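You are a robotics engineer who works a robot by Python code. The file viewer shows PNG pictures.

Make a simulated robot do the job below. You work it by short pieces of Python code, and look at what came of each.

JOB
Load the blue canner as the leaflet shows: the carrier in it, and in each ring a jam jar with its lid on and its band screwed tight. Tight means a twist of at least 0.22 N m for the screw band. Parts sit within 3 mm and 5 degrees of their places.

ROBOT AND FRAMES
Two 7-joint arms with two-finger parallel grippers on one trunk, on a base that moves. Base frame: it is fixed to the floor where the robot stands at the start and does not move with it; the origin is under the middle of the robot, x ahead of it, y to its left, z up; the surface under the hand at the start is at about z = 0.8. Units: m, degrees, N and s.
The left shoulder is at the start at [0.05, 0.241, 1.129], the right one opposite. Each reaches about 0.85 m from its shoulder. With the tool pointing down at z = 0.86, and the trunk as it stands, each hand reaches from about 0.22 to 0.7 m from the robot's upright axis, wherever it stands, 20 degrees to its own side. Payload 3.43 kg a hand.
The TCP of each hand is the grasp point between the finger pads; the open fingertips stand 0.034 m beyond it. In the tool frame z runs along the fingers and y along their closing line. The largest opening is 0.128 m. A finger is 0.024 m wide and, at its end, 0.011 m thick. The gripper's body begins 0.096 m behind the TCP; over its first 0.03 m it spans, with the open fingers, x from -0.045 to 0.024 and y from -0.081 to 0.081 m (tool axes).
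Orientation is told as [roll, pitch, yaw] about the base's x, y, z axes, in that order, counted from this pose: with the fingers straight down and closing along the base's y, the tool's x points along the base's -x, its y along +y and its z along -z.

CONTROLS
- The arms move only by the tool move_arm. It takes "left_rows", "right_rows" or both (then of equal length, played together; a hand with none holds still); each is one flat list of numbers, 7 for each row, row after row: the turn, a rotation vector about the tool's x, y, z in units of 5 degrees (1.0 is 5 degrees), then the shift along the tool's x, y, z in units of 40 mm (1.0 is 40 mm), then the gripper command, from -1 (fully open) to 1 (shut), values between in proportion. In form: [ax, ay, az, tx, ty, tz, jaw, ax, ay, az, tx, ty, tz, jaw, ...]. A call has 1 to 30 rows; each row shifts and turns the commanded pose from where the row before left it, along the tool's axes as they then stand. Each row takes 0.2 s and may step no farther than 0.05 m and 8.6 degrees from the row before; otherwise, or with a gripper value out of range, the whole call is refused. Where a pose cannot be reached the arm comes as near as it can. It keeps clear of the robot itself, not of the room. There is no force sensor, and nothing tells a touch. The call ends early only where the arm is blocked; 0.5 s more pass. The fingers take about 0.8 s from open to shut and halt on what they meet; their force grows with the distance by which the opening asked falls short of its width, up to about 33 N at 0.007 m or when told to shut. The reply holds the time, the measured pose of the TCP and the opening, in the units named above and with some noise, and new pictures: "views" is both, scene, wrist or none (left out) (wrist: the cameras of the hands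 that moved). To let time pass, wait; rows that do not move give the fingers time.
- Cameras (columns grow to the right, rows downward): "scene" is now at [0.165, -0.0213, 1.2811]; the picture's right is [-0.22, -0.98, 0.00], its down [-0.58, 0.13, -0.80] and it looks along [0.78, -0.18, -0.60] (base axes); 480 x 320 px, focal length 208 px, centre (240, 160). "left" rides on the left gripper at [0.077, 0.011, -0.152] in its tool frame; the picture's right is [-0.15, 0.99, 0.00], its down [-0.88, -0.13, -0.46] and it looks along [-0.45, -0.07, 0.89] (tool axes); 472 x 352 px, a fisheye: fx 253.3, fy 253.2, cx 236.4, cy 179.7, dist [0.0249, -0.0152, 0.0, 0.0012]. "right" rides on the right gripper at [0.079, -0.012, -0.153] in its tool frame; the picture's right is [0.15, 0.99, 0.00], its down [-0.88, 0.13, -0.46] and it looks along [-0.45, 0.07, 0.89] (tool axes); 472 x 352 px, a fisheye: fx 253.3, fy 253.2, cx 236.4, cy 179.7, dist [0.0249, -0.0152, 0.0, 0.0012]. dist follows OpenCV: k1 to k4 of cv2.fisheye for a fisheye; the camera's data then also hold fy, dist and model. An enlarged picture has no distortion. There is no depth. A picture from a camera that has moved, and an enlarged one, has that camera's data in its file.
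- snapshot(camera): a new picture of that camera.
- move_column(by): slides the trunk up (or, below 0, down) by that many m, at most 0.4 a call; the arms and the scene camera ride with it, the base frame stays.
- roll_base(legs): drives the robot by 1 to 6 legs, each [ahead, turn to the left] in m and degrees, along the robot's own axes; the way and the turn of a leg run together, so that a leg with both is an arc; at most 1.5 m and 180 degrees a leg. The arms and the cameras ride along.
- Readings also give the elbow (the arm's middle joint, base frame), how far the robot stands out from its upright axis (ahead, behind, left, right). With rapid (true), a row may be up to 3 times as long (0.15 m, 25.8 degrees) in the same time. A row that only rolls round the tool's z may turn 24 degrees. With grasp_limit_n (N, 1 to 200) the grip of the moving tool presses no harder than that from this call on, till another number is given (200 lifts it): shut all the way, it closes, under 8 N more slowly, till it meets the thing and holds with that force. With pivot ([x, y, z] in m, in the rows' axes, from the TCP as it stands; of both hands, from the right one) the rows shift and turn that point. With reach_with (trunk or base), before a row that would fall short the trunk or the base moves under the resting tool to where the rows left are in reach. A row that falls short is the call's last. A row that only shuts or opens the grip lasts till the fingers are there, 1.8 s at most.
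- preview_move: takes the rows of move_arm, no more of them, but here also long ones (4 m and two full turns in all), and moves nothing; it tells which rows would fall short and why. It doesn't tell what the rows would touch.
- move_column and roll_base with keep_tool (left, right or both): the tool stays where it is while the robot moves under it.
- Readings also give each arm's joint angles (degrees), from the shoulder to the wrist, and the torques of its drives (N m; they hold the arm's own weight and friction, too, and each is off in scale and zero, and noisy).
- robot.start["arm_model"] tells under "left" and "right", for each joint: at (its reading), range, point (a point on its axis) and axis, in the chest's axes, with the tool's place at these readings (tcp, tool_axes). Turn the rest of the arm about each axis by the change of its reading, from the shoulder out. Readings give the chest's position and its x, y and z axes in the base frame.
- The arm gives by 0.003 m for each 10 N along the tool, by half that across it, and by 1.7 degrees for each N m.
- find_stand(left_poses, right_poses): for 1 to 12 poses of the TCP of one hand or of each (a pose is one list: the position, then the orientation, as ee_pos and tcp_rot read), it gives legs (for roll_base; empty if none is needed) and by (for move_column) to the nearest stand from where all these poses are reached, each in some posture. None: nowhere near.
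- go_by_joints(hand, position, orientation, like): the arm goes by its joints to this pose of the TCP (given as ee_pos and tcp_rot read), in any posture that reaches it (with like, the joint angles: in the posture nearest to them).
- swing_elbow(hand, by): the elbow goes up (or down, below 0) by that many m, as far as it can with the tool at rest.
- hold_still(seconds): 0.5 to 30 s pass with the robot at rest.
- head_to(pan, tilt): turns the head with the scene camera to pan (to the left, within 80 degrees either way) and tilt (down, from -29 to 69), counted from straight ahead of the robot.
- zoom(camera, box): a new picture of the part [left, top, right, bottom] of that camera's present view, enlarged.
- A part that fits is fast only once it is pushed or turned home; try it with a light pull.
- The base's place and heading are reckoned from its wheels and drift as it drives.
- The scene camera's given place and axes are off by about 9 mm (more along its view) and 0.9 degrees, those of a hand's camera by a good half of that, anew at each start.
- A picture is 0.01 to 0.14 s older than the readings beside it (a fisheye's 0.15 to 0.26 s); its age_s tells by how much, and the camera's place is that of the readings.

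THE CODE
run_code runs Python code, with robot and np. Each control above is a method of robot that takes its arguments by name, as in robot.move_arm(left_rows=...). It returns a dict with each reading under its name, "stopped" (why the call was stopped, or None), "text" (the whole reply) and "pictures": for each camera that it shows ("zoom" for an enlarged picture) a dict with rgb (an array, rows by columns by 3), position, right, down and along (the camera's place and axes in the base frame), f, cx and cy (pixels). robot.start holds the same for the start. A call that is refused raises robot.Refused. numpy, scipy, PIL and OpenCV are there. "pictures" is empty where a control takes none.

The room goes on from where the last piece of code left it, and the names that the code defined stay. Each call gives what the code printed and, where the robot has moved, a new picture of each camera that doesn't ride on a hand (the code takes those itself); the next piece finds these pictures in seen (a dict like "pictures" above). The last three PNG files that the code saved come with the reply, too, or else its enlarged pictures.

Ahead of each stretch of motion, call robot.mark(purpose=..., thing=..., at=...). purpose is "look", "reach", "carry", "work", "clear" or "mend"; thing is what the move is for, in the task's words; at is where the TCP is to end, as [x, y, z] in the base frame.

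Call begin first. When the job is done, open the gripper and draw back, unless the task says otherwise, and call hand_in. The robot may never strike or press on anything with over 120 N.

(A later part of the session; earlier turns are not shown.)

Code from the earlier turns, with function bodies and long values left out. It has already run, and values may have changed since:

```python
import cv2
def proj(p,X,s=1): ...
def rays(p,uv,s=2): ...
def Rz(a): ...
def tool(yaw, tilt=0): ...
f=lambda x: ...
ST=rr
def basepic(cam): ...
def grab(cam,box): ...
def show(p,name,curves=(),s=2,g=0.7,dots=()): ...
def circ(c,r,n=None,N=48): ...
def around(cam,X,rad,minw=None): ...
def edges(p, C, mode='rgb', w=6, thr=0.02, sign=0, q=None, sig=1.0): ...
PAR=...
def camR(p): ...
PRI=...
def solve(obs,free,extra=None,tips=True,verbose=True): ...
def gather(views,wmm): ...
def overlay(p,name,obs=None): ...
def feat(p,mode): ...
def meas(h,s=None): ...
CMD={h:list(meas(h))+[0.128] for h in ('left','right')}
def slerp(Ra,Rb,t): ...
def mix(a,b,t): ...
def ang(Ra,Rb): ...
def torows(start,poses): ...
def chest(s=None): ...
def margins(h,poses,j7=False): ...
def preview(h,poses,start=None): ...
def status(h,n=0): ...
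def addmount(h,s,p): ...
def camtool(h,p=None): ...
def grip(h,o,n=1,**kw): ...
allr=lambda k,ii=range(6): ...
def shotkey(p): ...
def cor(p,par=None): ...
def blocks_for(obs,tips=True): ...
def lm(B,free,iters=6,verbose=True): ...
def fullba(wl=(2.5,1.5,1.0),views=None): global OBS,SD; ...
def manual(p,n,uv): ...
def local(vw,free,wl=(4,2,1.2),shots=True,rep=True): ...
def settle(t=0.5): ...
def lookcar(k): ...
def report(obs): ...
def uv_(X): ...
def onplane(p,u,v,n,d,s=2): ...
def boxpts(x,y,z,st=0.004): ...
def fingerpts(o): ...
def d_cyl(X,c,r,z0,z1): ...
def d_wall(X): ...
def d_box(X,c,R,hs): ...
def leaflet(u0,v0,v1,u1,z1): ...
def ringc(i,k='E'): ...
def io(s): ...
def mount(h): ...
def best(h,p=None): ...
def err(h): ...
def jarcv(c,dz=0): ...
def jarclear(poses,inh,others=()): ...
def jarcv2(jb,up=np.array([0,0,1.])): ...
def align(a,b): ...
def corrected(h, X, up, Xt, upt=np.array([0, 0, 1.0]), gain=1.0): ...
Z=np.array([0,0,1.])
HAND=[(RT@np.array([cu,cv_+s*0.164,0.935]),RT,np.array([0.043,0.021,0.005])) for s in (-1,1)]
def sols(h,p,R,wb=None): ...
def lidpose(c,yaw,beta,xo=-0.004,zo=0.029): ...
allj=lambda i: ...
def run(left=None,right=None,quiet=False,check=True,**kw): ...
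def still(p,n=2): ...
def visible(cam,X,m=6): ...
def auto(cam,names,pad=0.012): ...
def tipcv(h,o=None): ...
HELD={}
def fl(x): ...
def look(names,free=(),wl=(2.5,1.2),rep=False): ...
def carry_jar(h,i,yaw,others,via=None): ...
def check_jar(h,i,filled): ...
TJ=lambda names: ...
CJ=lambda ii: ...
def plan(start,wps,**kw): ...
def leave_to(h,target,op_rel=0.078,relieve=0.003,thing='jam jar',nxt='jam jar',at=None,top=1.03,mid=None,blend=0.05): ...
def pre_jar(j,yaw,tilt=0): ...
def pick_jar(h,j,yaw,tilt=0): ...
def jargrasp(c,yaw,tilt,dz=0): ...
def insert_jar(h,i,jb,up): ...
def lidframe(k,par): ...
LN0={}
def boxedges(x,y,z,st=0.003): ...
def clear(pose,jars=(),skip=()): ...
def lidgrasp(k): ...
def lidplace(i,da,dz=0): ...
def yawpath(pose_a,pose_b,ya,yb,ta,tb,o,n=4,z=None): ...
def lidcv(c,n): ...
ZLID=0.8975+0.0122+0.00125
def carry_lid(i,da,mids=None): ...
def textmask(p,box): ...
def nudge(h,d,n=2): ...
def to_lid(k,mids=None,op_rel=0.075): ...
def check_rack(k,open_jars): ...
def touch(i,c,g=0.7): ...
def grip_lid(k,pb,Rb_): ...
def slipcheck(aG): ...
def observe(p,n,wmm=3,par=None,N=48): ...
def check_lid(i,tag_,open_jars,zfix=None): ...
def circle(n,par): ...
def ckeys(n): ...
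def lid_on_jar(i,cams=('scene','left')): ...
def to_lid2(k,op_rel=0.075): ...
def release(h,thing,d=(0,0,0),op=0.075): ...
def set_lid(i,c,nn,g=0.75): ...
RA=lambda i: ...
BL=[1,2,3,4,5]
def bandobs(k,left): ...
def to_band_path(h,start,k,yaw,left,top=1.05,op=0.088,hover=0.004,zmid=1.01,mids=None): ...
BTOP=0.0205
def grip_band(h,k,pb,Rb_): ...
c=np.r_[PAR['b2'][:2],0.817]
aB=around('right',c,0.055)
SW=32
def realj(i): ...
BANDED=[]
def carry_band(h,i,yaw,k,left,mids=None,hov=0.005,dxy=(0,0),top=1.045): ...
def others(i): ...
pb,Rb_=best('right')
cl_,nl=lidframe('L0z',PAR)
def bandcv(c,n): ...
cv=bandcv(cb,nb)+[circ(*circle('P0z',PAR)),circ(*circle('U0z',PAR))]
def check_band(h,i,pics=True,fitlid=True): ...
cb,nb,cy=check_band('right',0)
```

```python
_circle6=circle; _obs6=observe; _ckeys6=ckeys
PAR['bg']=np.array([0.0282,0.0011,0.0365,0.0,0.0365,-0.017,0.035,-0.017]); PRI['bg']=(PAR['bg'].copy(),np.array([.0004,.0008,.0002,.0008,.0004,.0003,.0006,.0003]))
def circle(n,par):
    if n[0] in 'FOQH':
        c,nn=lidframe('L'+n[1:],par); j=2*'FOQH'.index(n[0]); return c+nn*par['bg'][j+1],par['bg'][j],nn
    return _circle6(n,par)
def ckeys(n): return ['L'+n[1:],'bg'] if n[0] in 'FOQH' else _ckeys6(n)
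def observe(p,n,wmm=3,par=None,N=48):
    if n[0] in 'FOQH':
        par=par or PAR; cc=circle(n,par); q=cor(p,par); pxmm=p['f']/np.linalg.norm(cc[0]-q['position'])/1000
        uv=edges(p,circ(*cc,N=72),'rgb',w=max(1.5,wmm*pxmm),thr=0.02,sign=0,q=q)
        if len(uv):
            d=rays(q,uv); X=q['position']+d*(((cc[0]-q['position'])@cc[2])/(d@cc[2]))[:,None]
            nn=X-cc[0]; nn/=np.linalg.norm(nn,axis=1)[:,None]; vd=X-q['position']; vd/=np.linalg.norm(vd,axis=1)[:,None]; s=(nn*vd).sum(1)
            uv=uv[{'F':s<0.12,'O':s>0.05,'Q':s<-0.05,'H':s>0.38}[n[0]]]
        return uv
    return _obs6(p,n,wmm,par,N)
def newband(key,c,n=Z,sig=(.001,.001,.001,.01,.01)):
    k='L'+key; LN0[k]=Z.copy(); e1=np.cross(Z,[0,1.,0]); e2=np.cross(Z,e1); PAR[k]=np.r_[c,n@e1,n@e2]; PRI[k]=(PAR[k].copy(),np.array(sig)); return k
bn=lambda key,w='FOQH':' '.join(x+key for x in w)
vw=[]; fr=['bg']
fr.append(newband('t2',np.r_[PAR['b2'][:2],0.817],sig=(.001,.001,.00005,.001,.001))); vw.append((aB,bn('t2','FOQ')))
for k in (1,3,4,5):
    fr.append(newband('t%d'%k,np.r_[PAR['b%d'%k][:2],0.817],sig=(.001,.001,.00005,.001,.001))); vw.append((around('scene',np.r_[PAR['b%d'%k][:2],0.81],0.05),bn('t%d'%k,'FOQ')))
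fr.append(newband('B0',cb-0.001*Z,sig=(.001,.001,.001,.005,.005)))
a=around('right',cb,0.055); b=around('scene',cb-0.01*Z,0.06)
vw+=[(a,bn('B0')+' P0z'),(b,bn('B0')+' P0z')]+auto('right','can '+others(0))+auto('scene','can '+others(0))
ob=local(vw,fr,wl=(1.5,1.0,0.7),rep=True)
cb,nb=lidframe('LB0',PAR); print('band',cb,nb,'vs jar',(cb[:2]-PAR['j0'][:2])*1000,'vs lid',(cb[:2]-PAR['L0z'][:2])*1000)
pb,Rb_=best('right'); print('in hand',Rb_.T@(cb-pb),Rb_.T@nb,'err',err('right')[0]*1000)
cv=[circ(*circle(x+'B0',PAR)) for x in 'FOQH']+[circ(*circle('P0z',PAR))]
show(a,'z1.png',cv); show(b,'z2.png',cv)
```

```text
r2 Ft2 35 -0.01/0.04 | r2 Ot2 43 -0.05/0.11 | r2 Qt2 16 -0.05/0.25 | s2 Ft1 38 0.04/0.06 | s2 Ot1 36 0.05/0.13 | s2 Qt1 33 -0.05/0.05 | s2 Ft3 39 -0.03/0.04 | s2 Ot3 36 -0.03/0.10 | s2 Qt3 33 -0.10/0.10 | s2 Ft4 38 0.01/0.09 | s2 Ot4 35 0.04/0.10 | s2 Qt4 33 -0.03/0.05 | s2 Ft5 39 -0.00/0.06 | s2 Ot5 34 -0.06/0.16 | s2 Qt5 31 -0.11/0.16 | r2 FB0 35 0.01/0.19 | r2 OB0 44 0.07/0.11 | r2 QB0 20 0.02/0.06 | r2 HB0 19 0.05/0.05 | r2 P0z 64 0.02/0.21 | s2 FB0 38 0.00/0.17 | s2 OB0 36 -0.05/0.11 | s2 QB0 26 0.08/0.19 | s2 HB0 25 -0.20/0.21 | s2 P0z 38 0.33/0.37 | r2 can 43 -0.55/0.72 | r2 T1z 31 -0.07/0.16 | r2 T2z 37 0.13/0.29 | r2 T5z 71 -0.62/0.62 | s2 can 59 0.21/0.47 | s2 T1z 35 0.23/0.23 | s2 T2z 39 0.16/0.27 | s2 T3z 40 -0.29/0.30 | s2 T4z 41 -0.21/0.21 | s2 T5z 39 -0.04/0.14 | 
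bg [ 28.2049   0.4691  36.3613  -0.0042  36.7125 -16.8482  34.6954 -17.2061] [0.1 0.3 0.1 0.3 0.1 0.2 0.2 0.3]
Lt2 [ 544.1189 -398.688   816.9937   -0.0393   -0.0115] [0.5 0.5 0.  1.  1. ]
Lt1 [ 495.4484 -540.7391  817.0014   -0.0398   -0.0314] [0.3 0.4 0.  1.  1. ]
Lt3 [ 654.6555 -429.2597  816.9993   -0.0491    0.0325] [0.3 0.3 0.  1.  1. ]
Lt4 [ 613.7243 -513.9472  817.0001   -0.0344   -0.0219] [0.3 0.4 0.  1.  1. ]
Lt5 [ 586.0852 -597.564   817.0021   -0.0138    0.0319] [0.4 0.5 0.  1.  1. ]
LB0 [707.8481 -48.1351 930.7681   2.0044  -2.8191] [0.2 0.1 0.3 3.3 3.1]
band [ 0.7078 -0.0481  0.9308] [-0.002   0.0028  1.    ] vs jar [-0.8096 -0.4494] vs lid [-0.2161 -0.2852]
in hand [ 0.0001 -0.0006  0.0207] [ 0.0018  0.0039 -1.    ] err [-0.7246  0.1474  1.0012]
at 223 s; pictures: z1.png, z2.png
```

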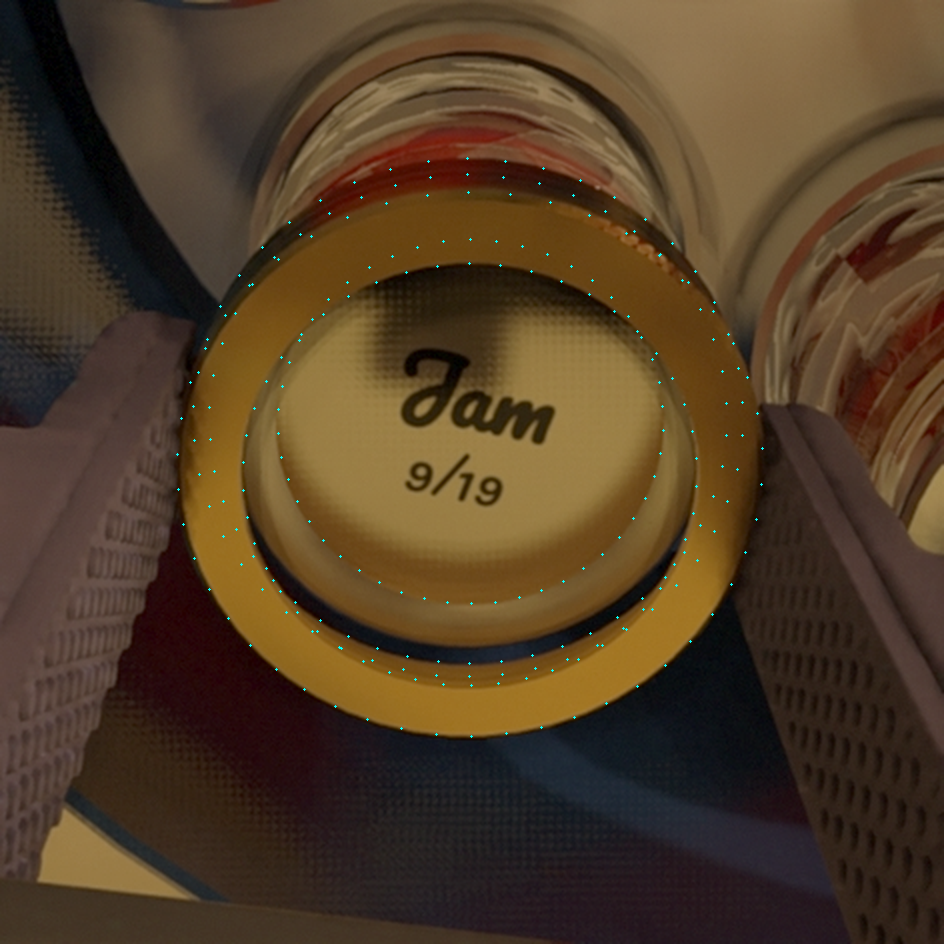

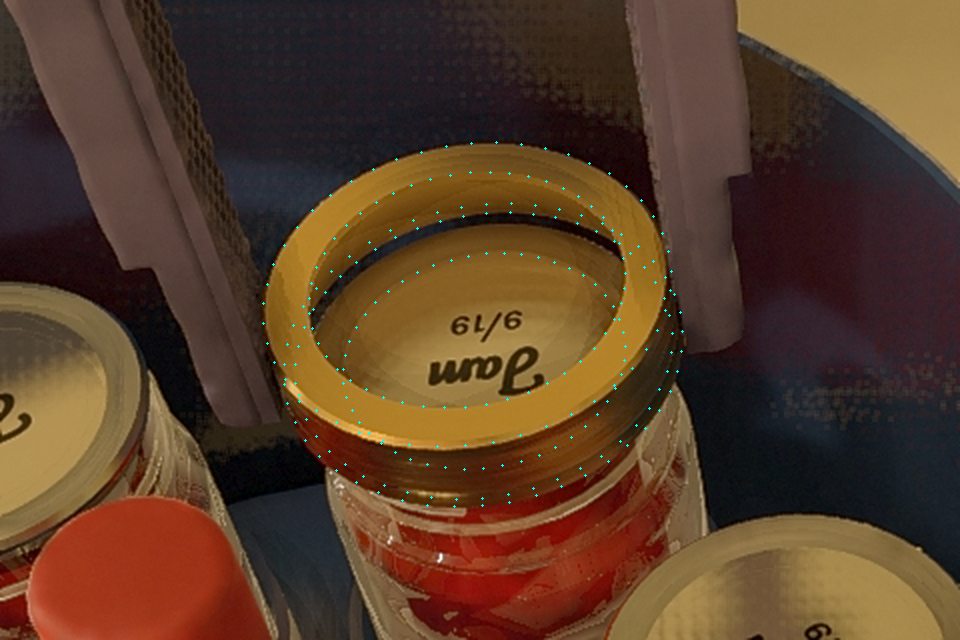

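```python
def check_band(h,i,pics=True,rep=False,lid=True,quiet=False):
    key='B%d'%i; pb,Rb_=best(h); c0=pb+Rb_@HELD[h][0]; k=newband(key,c0,Rb_@HELD[h][1],sig=(.001,.001,.001,.008,.008))
    base=[]; 
    for c_ in ('scene','right','left'): base+=auto(c_,'can '+others(i))
    local(base,[],wl=(2.5,1.2),rep=False)
    pb,Rb_=best(h); c0=pb+Rb_@HELD[h][0]; k=newband(key,c0,Rb_@HELD[h][1],sig=(.001,.001,.001,.008,.008))
    a=around(h,c0,0.055); b=around('scene',c0-0.01*Z,0.06); w='FOQH' if c0[2]>0.929 else 'FOQ'
    nm=bn(key,w)+(' P%dz'%i if lid else ''); vw=[(a,nm)]+([(b,nm)] if SCENEOK.get(i,True) else [])
    oh='left' if h=='right' else 'right'; e=None
    if visible(oh,c0): e=around(oh,c0-0.01*Z,0.06); vw.append((e,nm))
    import io as _io, contextlib
    with contextlib.redirect_stdout(_io.StringIO() if not rep else sys.stdout): local(vw+base,[k],wl=(1.5,1.0,0.7),rep=True)
    cb,nb=lidframe(k,PAR); pb,Rb_=best(h)
    print('band',cb,np.round(nb,3),'vs jar',np.round((cb[:2]-PAR['j%d'%i][:2])*1000,1),'vs lid',np.round((cb[:2]-PAR['L%dz'%i][:2])*1000,1),'vs ring',np.round((cb[:2]-ringc(i,'F')[:2])*1000,1),'| in hand',np.round(Rb_.T@(cb-pb)*1000,1),'err',np.round(err(h)[0]*1000,1))
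    cv=[circ(*circle(x+key,PAR)) for x in 'FOQ']+[circ(*circle('P%dz'%i,PAR))]
    if pics:
        show(a,'z1.png',cv); show(b,'z2.png',cv)
        if e is not None: show(e,'z3.png',cv)
    return cb,nb
import sys; SCENEOK={}
HELD['right']=(np.array([0.0002,-0.0006,0.0205]),HELD['right'][1])
c0,R,o=CMD['right']; d=np.array([0.0004,0.0003,0])
run(right=still([(c0+d-z*Z,R,o) for z in (0.0012,0.004,0.008,0.0115,0.0138)]))
cb,nb=check_band('right',0)
```

```text
right t 224.3 rows 7 pos [ 0.7082 -0.0486  0.938 ] err mm [-1.  -1.1  1.3] rot err [ 0.03  0.1  -0.07] open 0.0717 q [105.8, 6.1, -101.4, 83.5, -73.0, 82.4, -108.2] tq [12.43, 0.42, 5.71, -2.67, -0.19, -0.24, -0.18] chest [0.2763, 0.0724, 1.126]
band [ 0.7075 -0.0478  0.9191] [0.    0.001 1.   ] vs jar [-1.2 -0.1] vs lid [-0.6  0.1] vs ring [-0.  -1.4] | in hand [ 0.2 -0.7 20.1] err [-1.4  0.3  2.5]
at 224 s; pictures: scene, z1.png, z2.png
```

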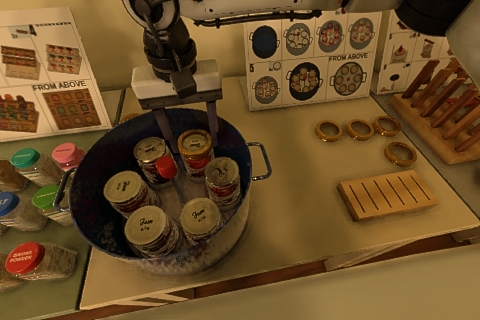

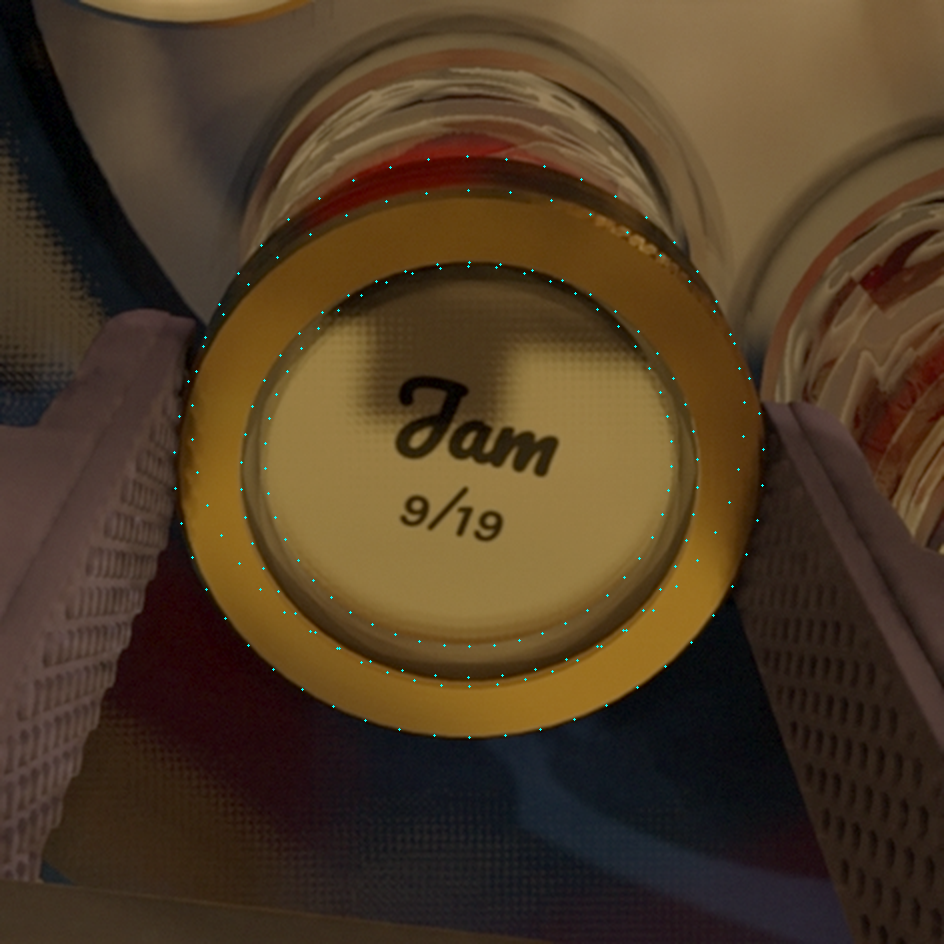

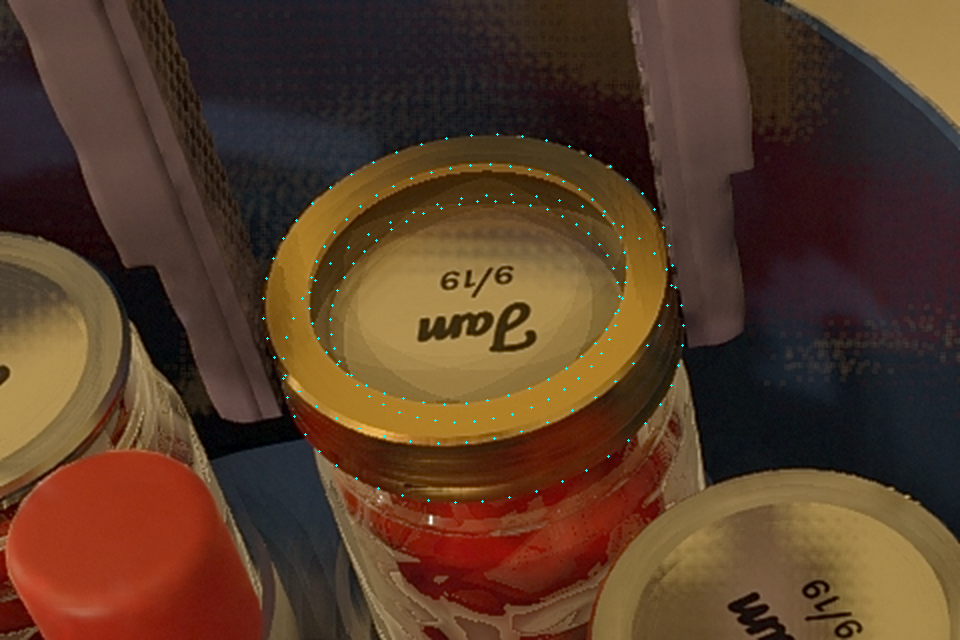

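```python
def topview(p,c,rad=0.024,N=160,n=Z):
    s=np.linspace(-rad,rad,N); X,Y=np.meshgrid(s,s); P3=np.c_[c[0]-Y.ravel(),c[1]-X.ravel(),np.full(N*N,c[2])]
    uv=proj(cor(p),P3)-0.5; g=p['rgb'].astype(np.float32)
    return cv2.remap(g,uv[:,0].reshape(N,N).astype(np.float32),uv[:,1].reshape(N,N).astype(np.float32),cv2.INTER_LINEAR)
def inkmap(im):
    g=im.mean(2); bg=cv2.morphologyEx(g,cv2.MORPH_CLOSE,cv2.getStructuringElement(cv2.MORPH_ELLIPSE,(15,15))); m=np.clip((bg-g)/(bg+5),0,1)
    N=len(m); yy,xx=np.mgrid[:N,:N]; return cv2.GaussianBlur(m*(np.hypot(xx-N/2,yy-N/2)<0.37*N),(0,0),1).astype(np.float32)
def lidimg(h,i):
    c=np.r_[PAR['L%dz'%i][:2],0.911]; return inkmap(topview(around(h,c,0.04),c))
def angle_to(ref,m):
    N=len(m); best_=[]
    def sc(a):
        r=cv2.warpAffine(ref,cv2.getRotationMatrix2D((N/2-.5,N/2-.5),a,1),(N,N)); return cv2.matchTemplate(cv2.copyMakeBorder(m,14,14,14,14,0),r,cv2.TM_CCOEFF_NORMED).max()
    A=np.arange(-180,180,3.); a=A[np.argmax([sc(x) for x in A])]; A=a+np.arange(-3,3.1,0.25); S=[sc(x) for x in A]; return float(A[np.argmax(S)]),round(float(max(S)),2)
LREF={0:lidimg('right',0)}
YAW={'right':RA(0)+SW}
def stroke(h,deg,dz,dxy=(0,0),tail=2,step=8.0):
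    c0,R,o=CMD[h]; n=int(np.ceil(abs(deg)/step)); d=np.r_[dxy,-dz]
    run(**{h:still([(c0+d*t,Rz(-deg*t)@R,o) for t in np.arange(1,n+1)/n],tail)}); YAW[h]-=deg
robot.mark(purpose='work',thing='screw band',at=fl(CMD['right'][0]-0.005*Z))
stroke('right',64,0.0012,(0,0.0005))
cb,nb=check_band('right',0); print('lid turned (ccw +)',angle_to(LREF[0],lidimg('right',0)))
```

```text
right t 226.4 rows 10 pos [ 0.7084 -0.0468  0.9374] err mm [-0.8  0.2  1.9] rot err [ 0.03 -0.2   0.13] open 0.0717 q [110.0, 4.9, -106.8, 83.4, -68.1, 78.2, -45.8] tq [13.24, 1.66, 6.23, -2.48, 0.04, -0.04, -0.14] chest [0.2779, 0.072, 1.1263]
band [ 0.7076 -0.0474  0.9187] [-0.001 -0.005  1.   ] vs jar [-1.   0.3] vs lid [-0.4  0.5] vs ring [ 0.2 -1.1] | in hand [ 0.2 -0.6 19.8] err [-1.  -0.5  3. ]
lid turned (ccw +) (-2.25, 0.99)
at 226 s; pictures: scene, z1.png, z2.png
```

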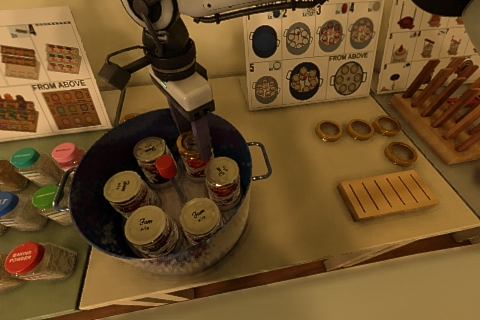

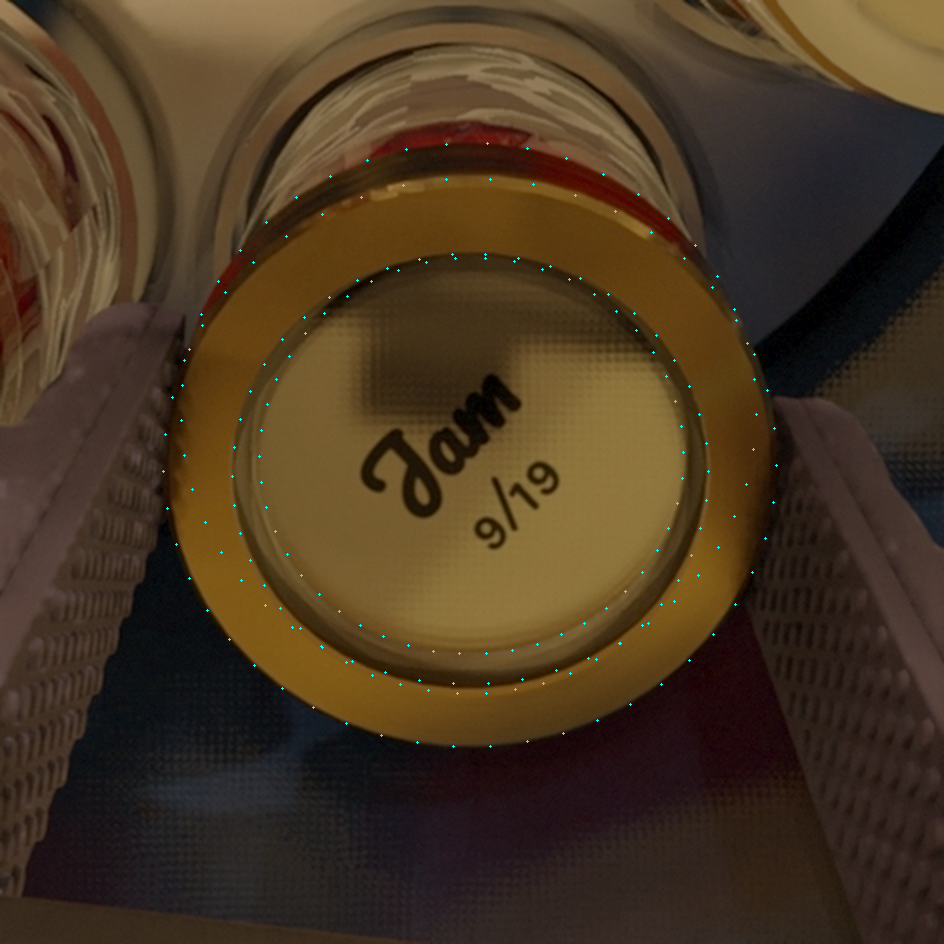

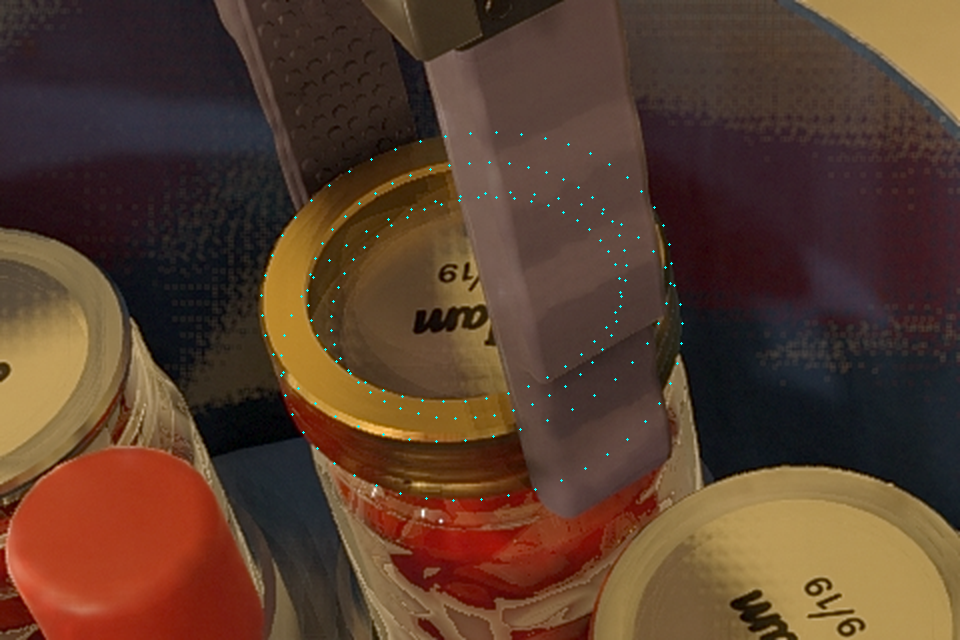

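```python
pb,Rb_=best('right'); rim=circ(PAR['can'][:3],0.1465,N=400)
def fingcv(pb,Rb_,o,sgn):
    out=[]
    for z0,z1,t in [(0.006,0.034,0.011),(-0.02,0.006,0.0175),(-0.05,-0.02,0.021)]:
        for sx in (-0.012,0.012): out.append(np.array([pb+Rb_@np.array([sx,sgn*(o/2+t),z]) for z in np.linspace(z0,z1,14)]))
    return out
cv=[rim]+fingcv(pb,Rb_,0.0717,1)+fingcv(pb,Rb_,0.0717,-1)
show(grab('right',[0,0,472,352]),'z1.png',[rim])
show(around('right',pb+Rb_@np.array([0,-0.05,-0.02]),0.05),'z2.png',cv)
show(around('scene',pb+np.array([0,0,0.02]),0.07),'z3.png',cv)
print(PAR['can'],Rb_[:,1], clear((pb,Rb_,0.0717)))
```

```text
[0.6453 0.0238 0.9601 0.1469] [0.9852 0.1713 0.0063] {'wall': 5}
at 226 s; pictures: z1.png, z2.png, z3.png
```

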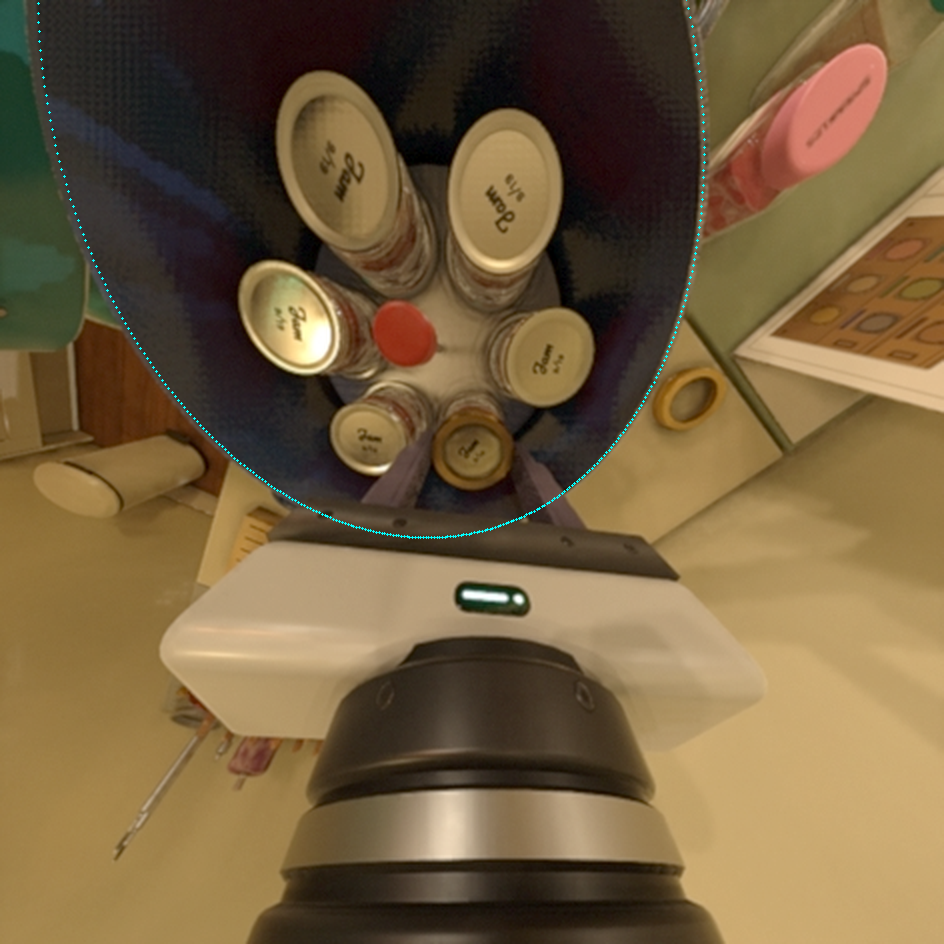

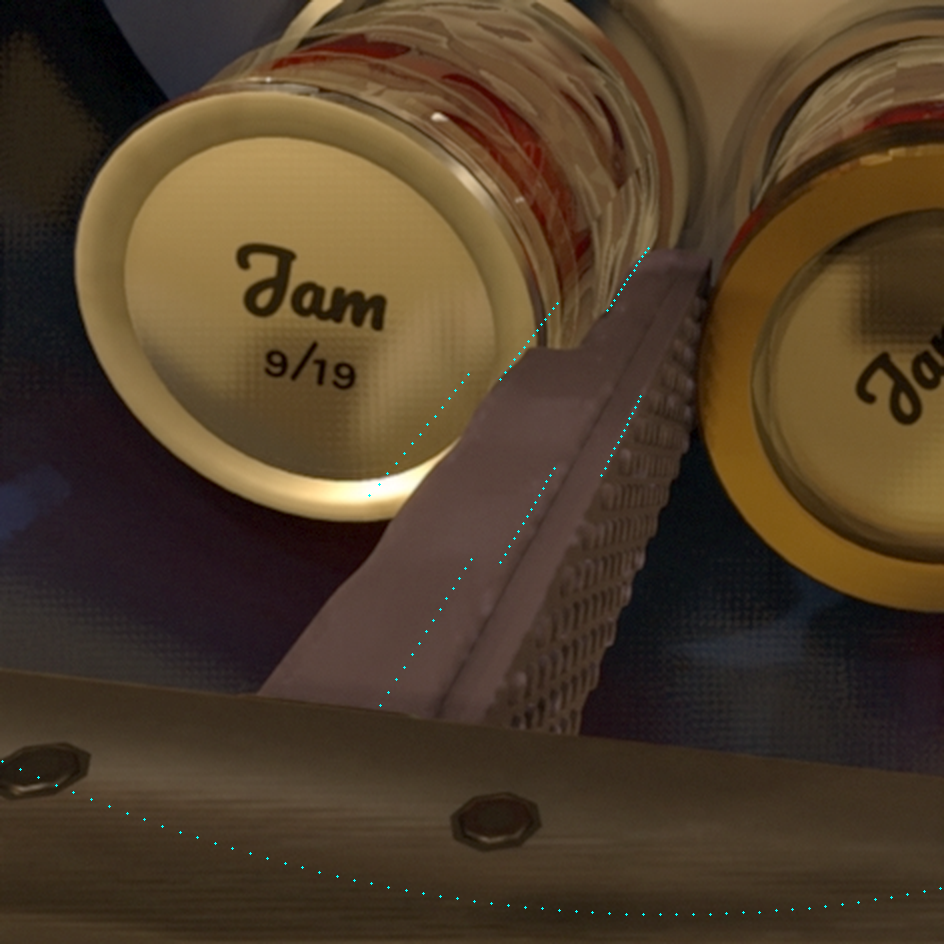

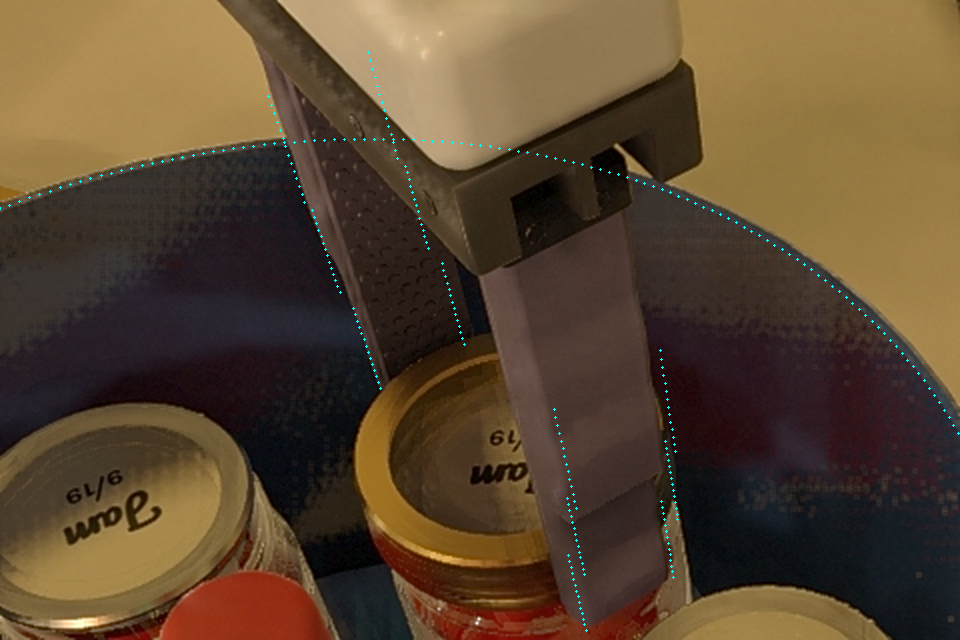

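```python
OPB=0.0795
def backrows(start,deg,up=0.0,dxy=(0,0)):
    c0,R,o=start; P=[]; c1=c0+np.r_[dxy,up]
    if up or np.any(dxy): P.append((c1,R,o))
    P.append((c1,R,OPB)); T=[0.2,0.52,0.84,1.0]
    P+=[(c1,Rz(deg*t)@R,OPB) for t in T]; P.append((c1,Rz(deg)@R,0.0)); return P
def turnrows(start,deg,dz,dxy=(0,0),press=0.0,step=8.4):
    c0,R,o=start; n=int(np.ceil(abs(deg)/step)); d=np.r_[dxy,-dz]
    return [(c0+d*t-press*min(1,t*n/2)*Z,Rz(-deg*t)@R,o) for t in np.arange(1,n+1)/n]
def ratchet(h,back,deg,dz,up=0.0,press=0.0,dxy=(0,0),tail=2):
    P=backrows(CMD[h],back,up,dxy); P+=turnrows(P[-1],deg,dz,press=press)
    run(**{h:still(P,tail)}); YAW[h]+=back-deg; TURN[h]+=deg
TURN={'right':64}
ratchet('right',66,68,0.001,up=0.002,press=0.0015)
cb,nb=check_band('right',0); print('turned',TURN,'lid turned (ccw +)',angle_to(LREF[0],lidimg('right',0)))
```

```text
right t 231.2 rows 18 pos [ 0.7089 -0.0467  0.9355] err mm [-0.3  0.3  0.5] rot err [-0.11  0.09 -0.17] open 0.0722 q [109.6, 4.6, -106.5, 83.0, -68.4, 78.7, -43.6] tq [13.96, 1.0, 6.62, -2.61, 0.14, -0.05, -0.13] chest [0.278, 0.072, 1.1262]
band [ 0.7085 -0.0468  0.9177] [ 0.001 -0.     1.   ] vs jar [-0.2  0.9] vs lid [0.4 1. ] vs ring [ 1.  -0.5] | in hand [ 0.1 -0.7 19.3] err [-0.1  0.2  2. ]
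turned {'right': 132} lid turned (ccw +) (-8.0, 0.99)
at 231 s; pictures: scene, z1.png, z2.png
```

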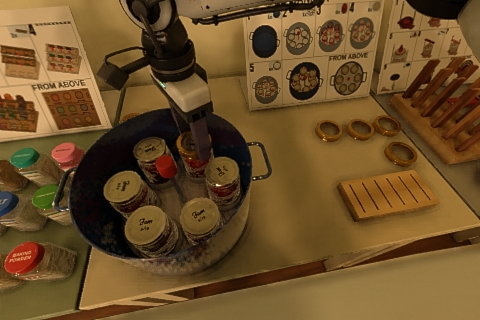

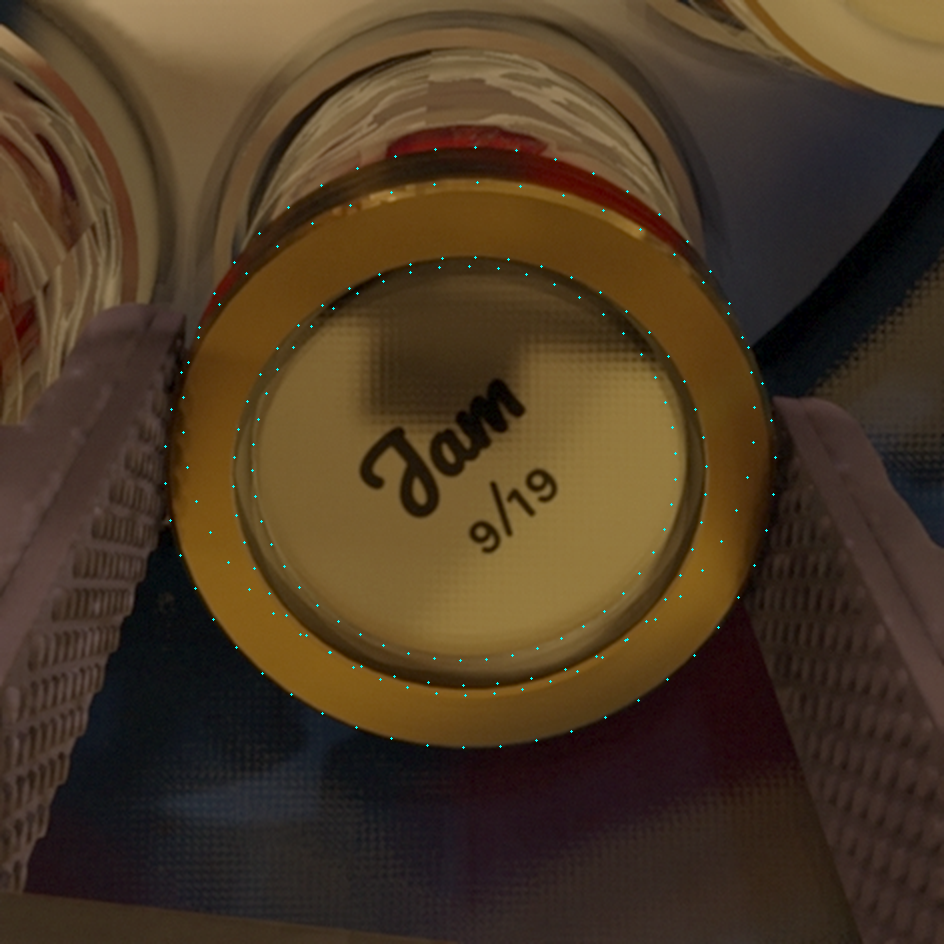

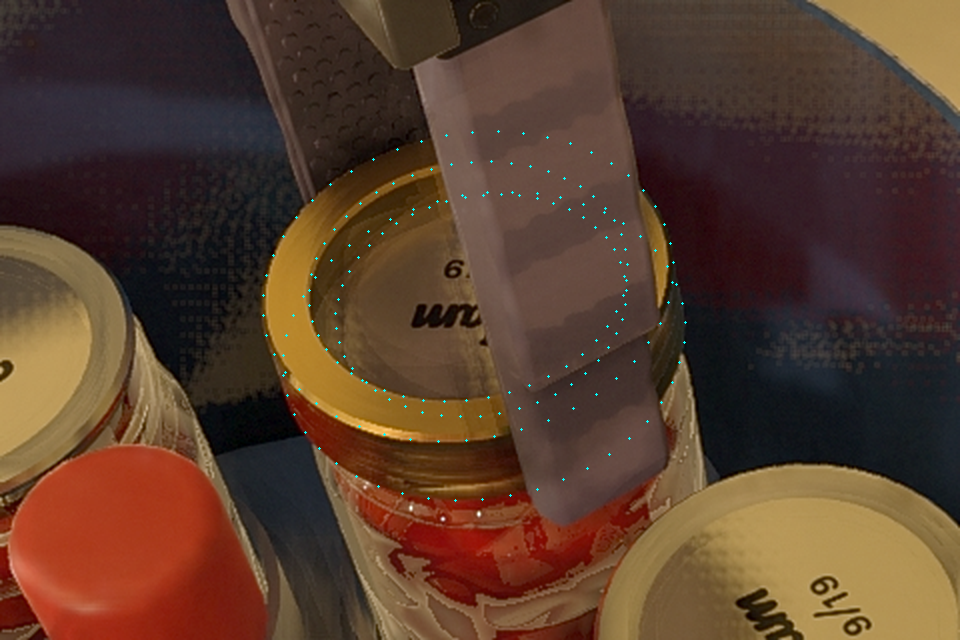

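```python
def report_band(h,i,pics=True):
    cb,nb=check_band(h,i,lid=False,pics=pics); PAR['L%dz'%i][:2]=cb[:2]; la=angle_to(LREF[i],lidimg(h,i))
    print('hand turned',TURN[h],'lid turned cw',-la[0],la[1],'rel',TURN[h]+la[0]); return cb,nb
ratchet('right',68,68,0.001,up=0.001,press=0.0012); cb,nb=report_band('right',0,pics=False)
ratchet('right',68,68,0.001,up=0.001,press=0.0012); cb,nb=report_band('right',0)
```

```text
right t 235.9 rows 18 pos [ 0.709 -0.047  0.935] err mm [-0.2 -0.   1.2] rot err [-0.07 -0.21 -0.27] open 0.0709 q [109.6, 4.7, -106.9, 83.3, -68.4, 78.2, -43.4] tq [13.9, 1.25, 6.38, -2.63, 0.12, 0.11, -0.15] chest [0.278, 0.072, 1.1264]
band [ 0.7087 -0.0476  0.9169] [0.002 0.003 1.   ] vs jar [0.1 0.1] vs lid [0.7 0.3] vs ring [ 1.3 -1.3] | in hand [-0.9 -0.5 18.6] err [-0.1  0.4  1.7]
hand turned 200 lid turned cw 12.5 0.99 rel 187.5
right t 240.8 rows 18 pos [ 0.7091 -0.0463  0.9328] err mm [-0.1  0.7  0.2] rot err [0.09 0.11 0.03] open 0.0722 q [109.8, 4.5, -107.2, 83.1, -67.9, 77.9, -43.8] tq [14.2, 1.91, 7.18, -2.93, -0.06, 0.08, -0.1] chest [0.2781, 0.072, 1.1263]
band [ 0.7092 -0.0466  0.9162] [0.005 0.007 1.   ] vs jar [0.5 1. ] vs lid [0.4 0.9] vs ring [ 1.7 -0.3] | in hand [-0.5 -0.6 19. ] err [0.5 0.9 2.6]
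hand turned 268 lid turned cw 23.5 0.99 rel 244.5
at 241 s; pictures: scene, z1.png, z2.png
```

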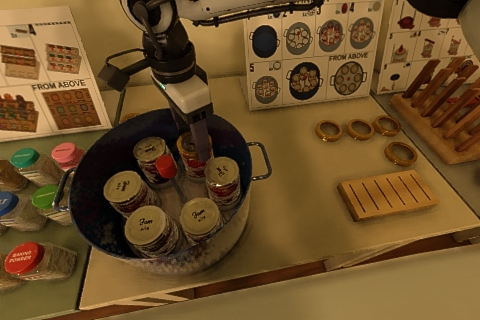

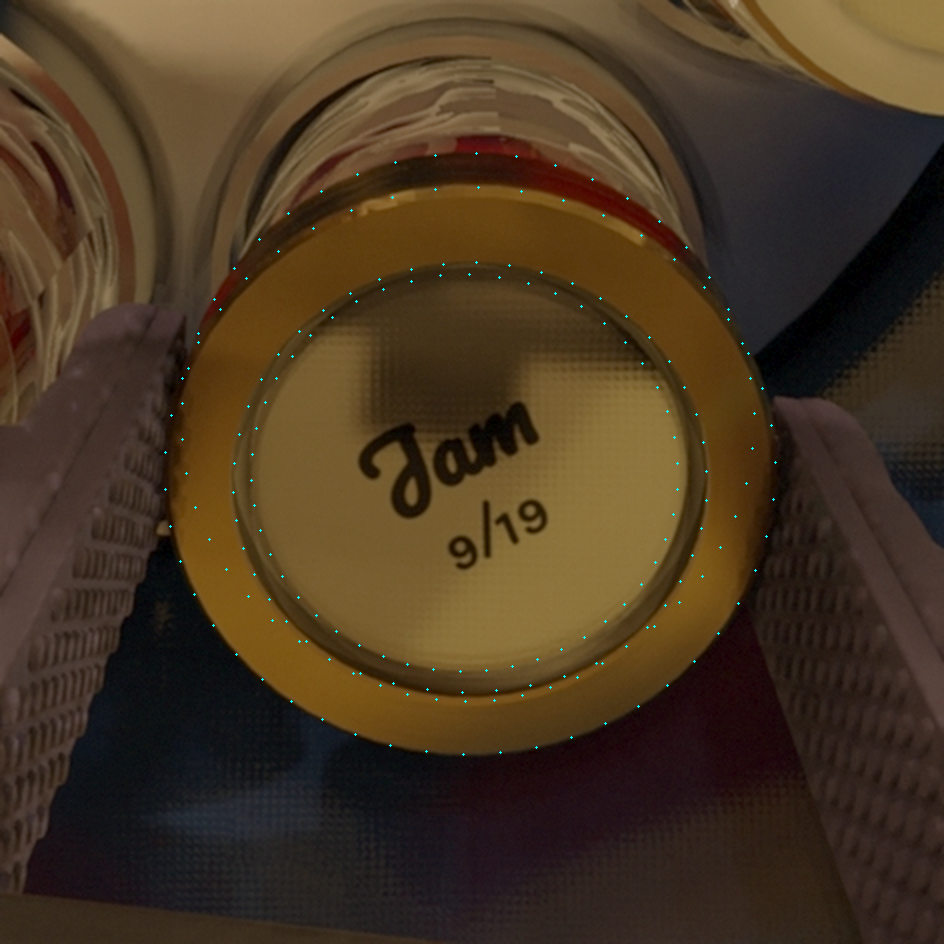

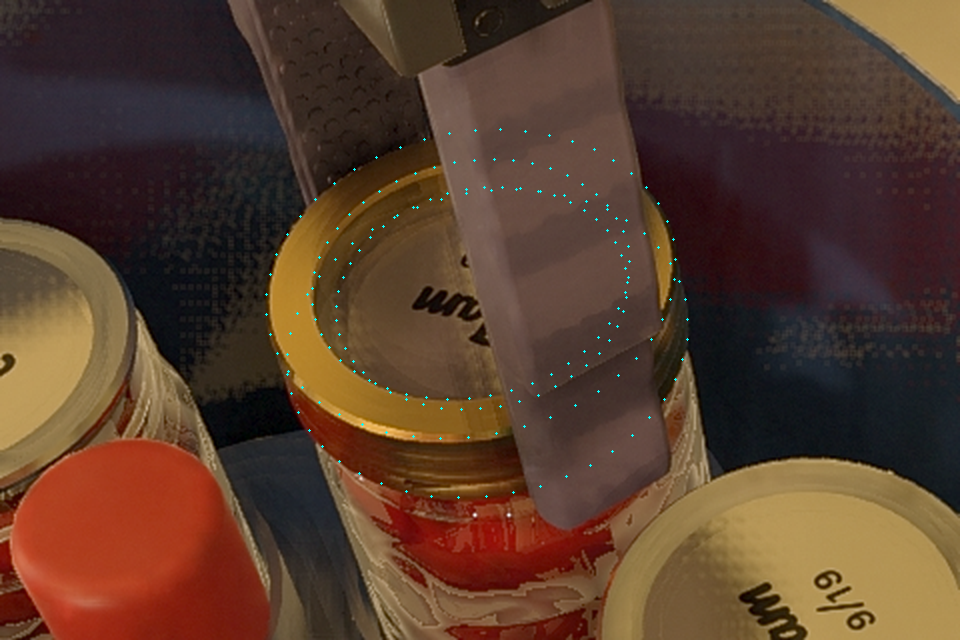

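```python
ratchet('right',68,68,0.0009,up=0.0015,press=0.005,dxy=(-0.001,0.0002)); cb,nb=report_band('right',0)
```

```text
right t 245.5 rows 18 pos [ 0.7075 -0.0477  0.9311] err mm [-0.7 -0.9  2.9] rot err [-0.06 -0.31 -0.07] open 0.0723 q [108.6, 5.1, -106.2, 83.9, -69.9, 78.3, -42.7] tq [11.71, 1.24, 5.01, -2.46, -0.03, -0.08, -0.15] chest [0.2758, 0.072, 1.128]
band [ 0.707  -0.0469  0.9151] [-0.003 -0.002  1.   ] vs jar [-1.6  0.8] vs lid [-2.1 -0.2] vs ring [-0.4 -0.6] | in hand [ 0.1 -0.7 18.3] err [-0.5 -0.1  5.2]
hand turned 336 lid turned cw 24.75 0.99 rel 311.25
at 246 s; pictures: scene, z1.png, z2.png
```

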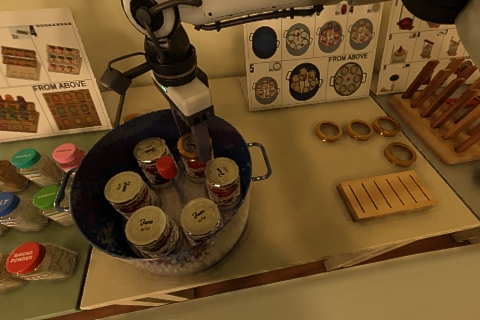

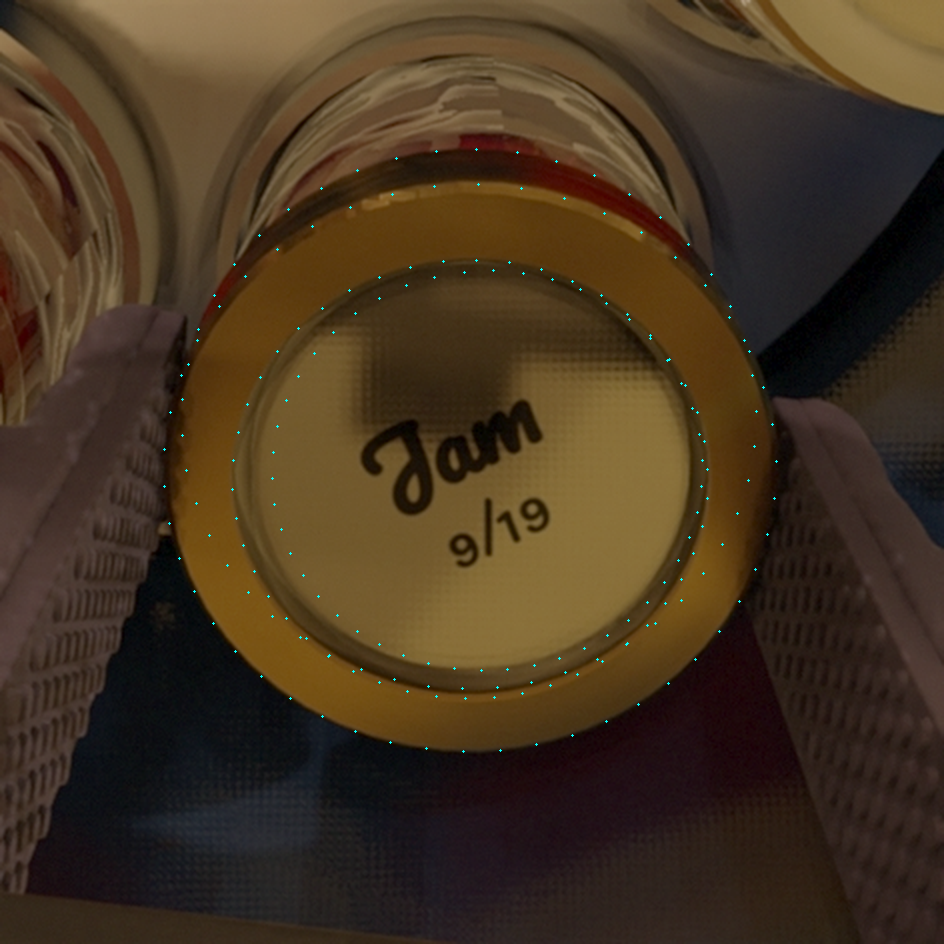

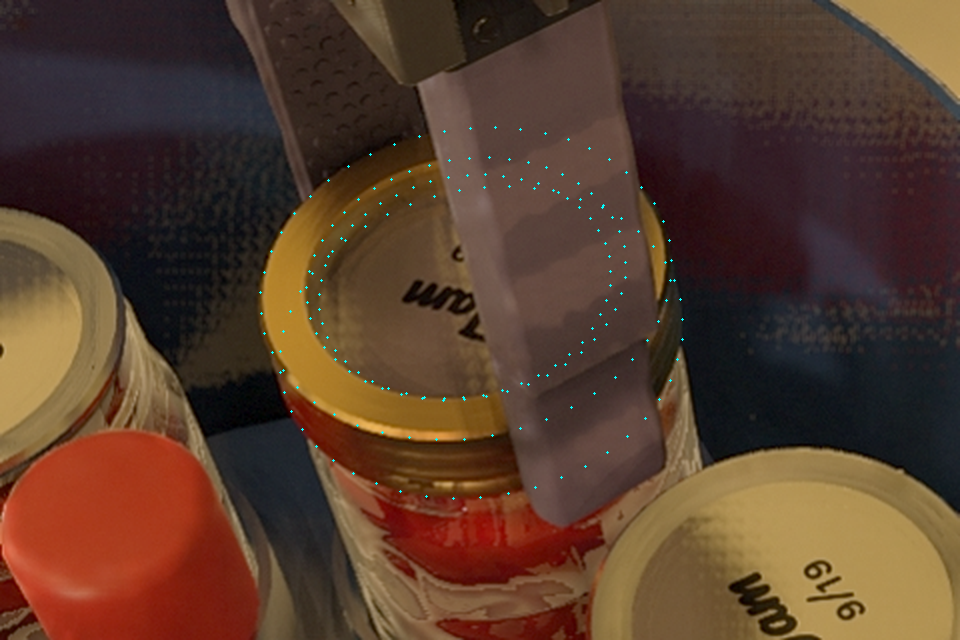

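```python
ratchet('right',68,68,0.0009,up=0.0045,press=0.0085,tail=0); print(ST['right_joint torques'][6]); settle(0.5); status('right'); cb,nb=report_band('right',0)
```

```text
right t 250.1 rows 16 pos [ 0.7073 -0.0466  0.9324] err mm [-0.9  0.2  9.1] rot err [-0.06 -0.31 -0.17] open 0.0712 q [109.0, 4.7, -106.4, 83.5, -69.3, 78.3, -42.9] tq [7.62, -1.09, 1.77, 0.37, 0.29, -0.71, -0.14] chest [0.2759, 0.0707, 1.1258]
-0.14
right t 250.6 rows 0 pos [ 0.7073 -0.0466  0.9324] err mm [-0.9  0.2  9.1] rot err [-0.06 -0.31 -0.27] open 0.0712 q [109.0, 4.7, -106.5, 83.5, -69.2, 78.3, -42.8] tq [7.51, -2.02, 2.0, -0.01, 0.25, -0.5, -0.14] chest [0.2759, 0.0708, 1.1258]
band [ 0.7083 -0.0462  0.9133] [0.002 0.007 1.   ] vs jar [-0.3  1.5] vs lid [1.3 0.7] vs ring [0.9 0.1] | in hand [-0.1 -0.6 18.8] err [0.7 0.8 8.8]
hand turned 404 lid turned cw 24.25 0.99 rel 379.75
at 251 s; pictures: scene, z1.png, z2.png, z3.png
```

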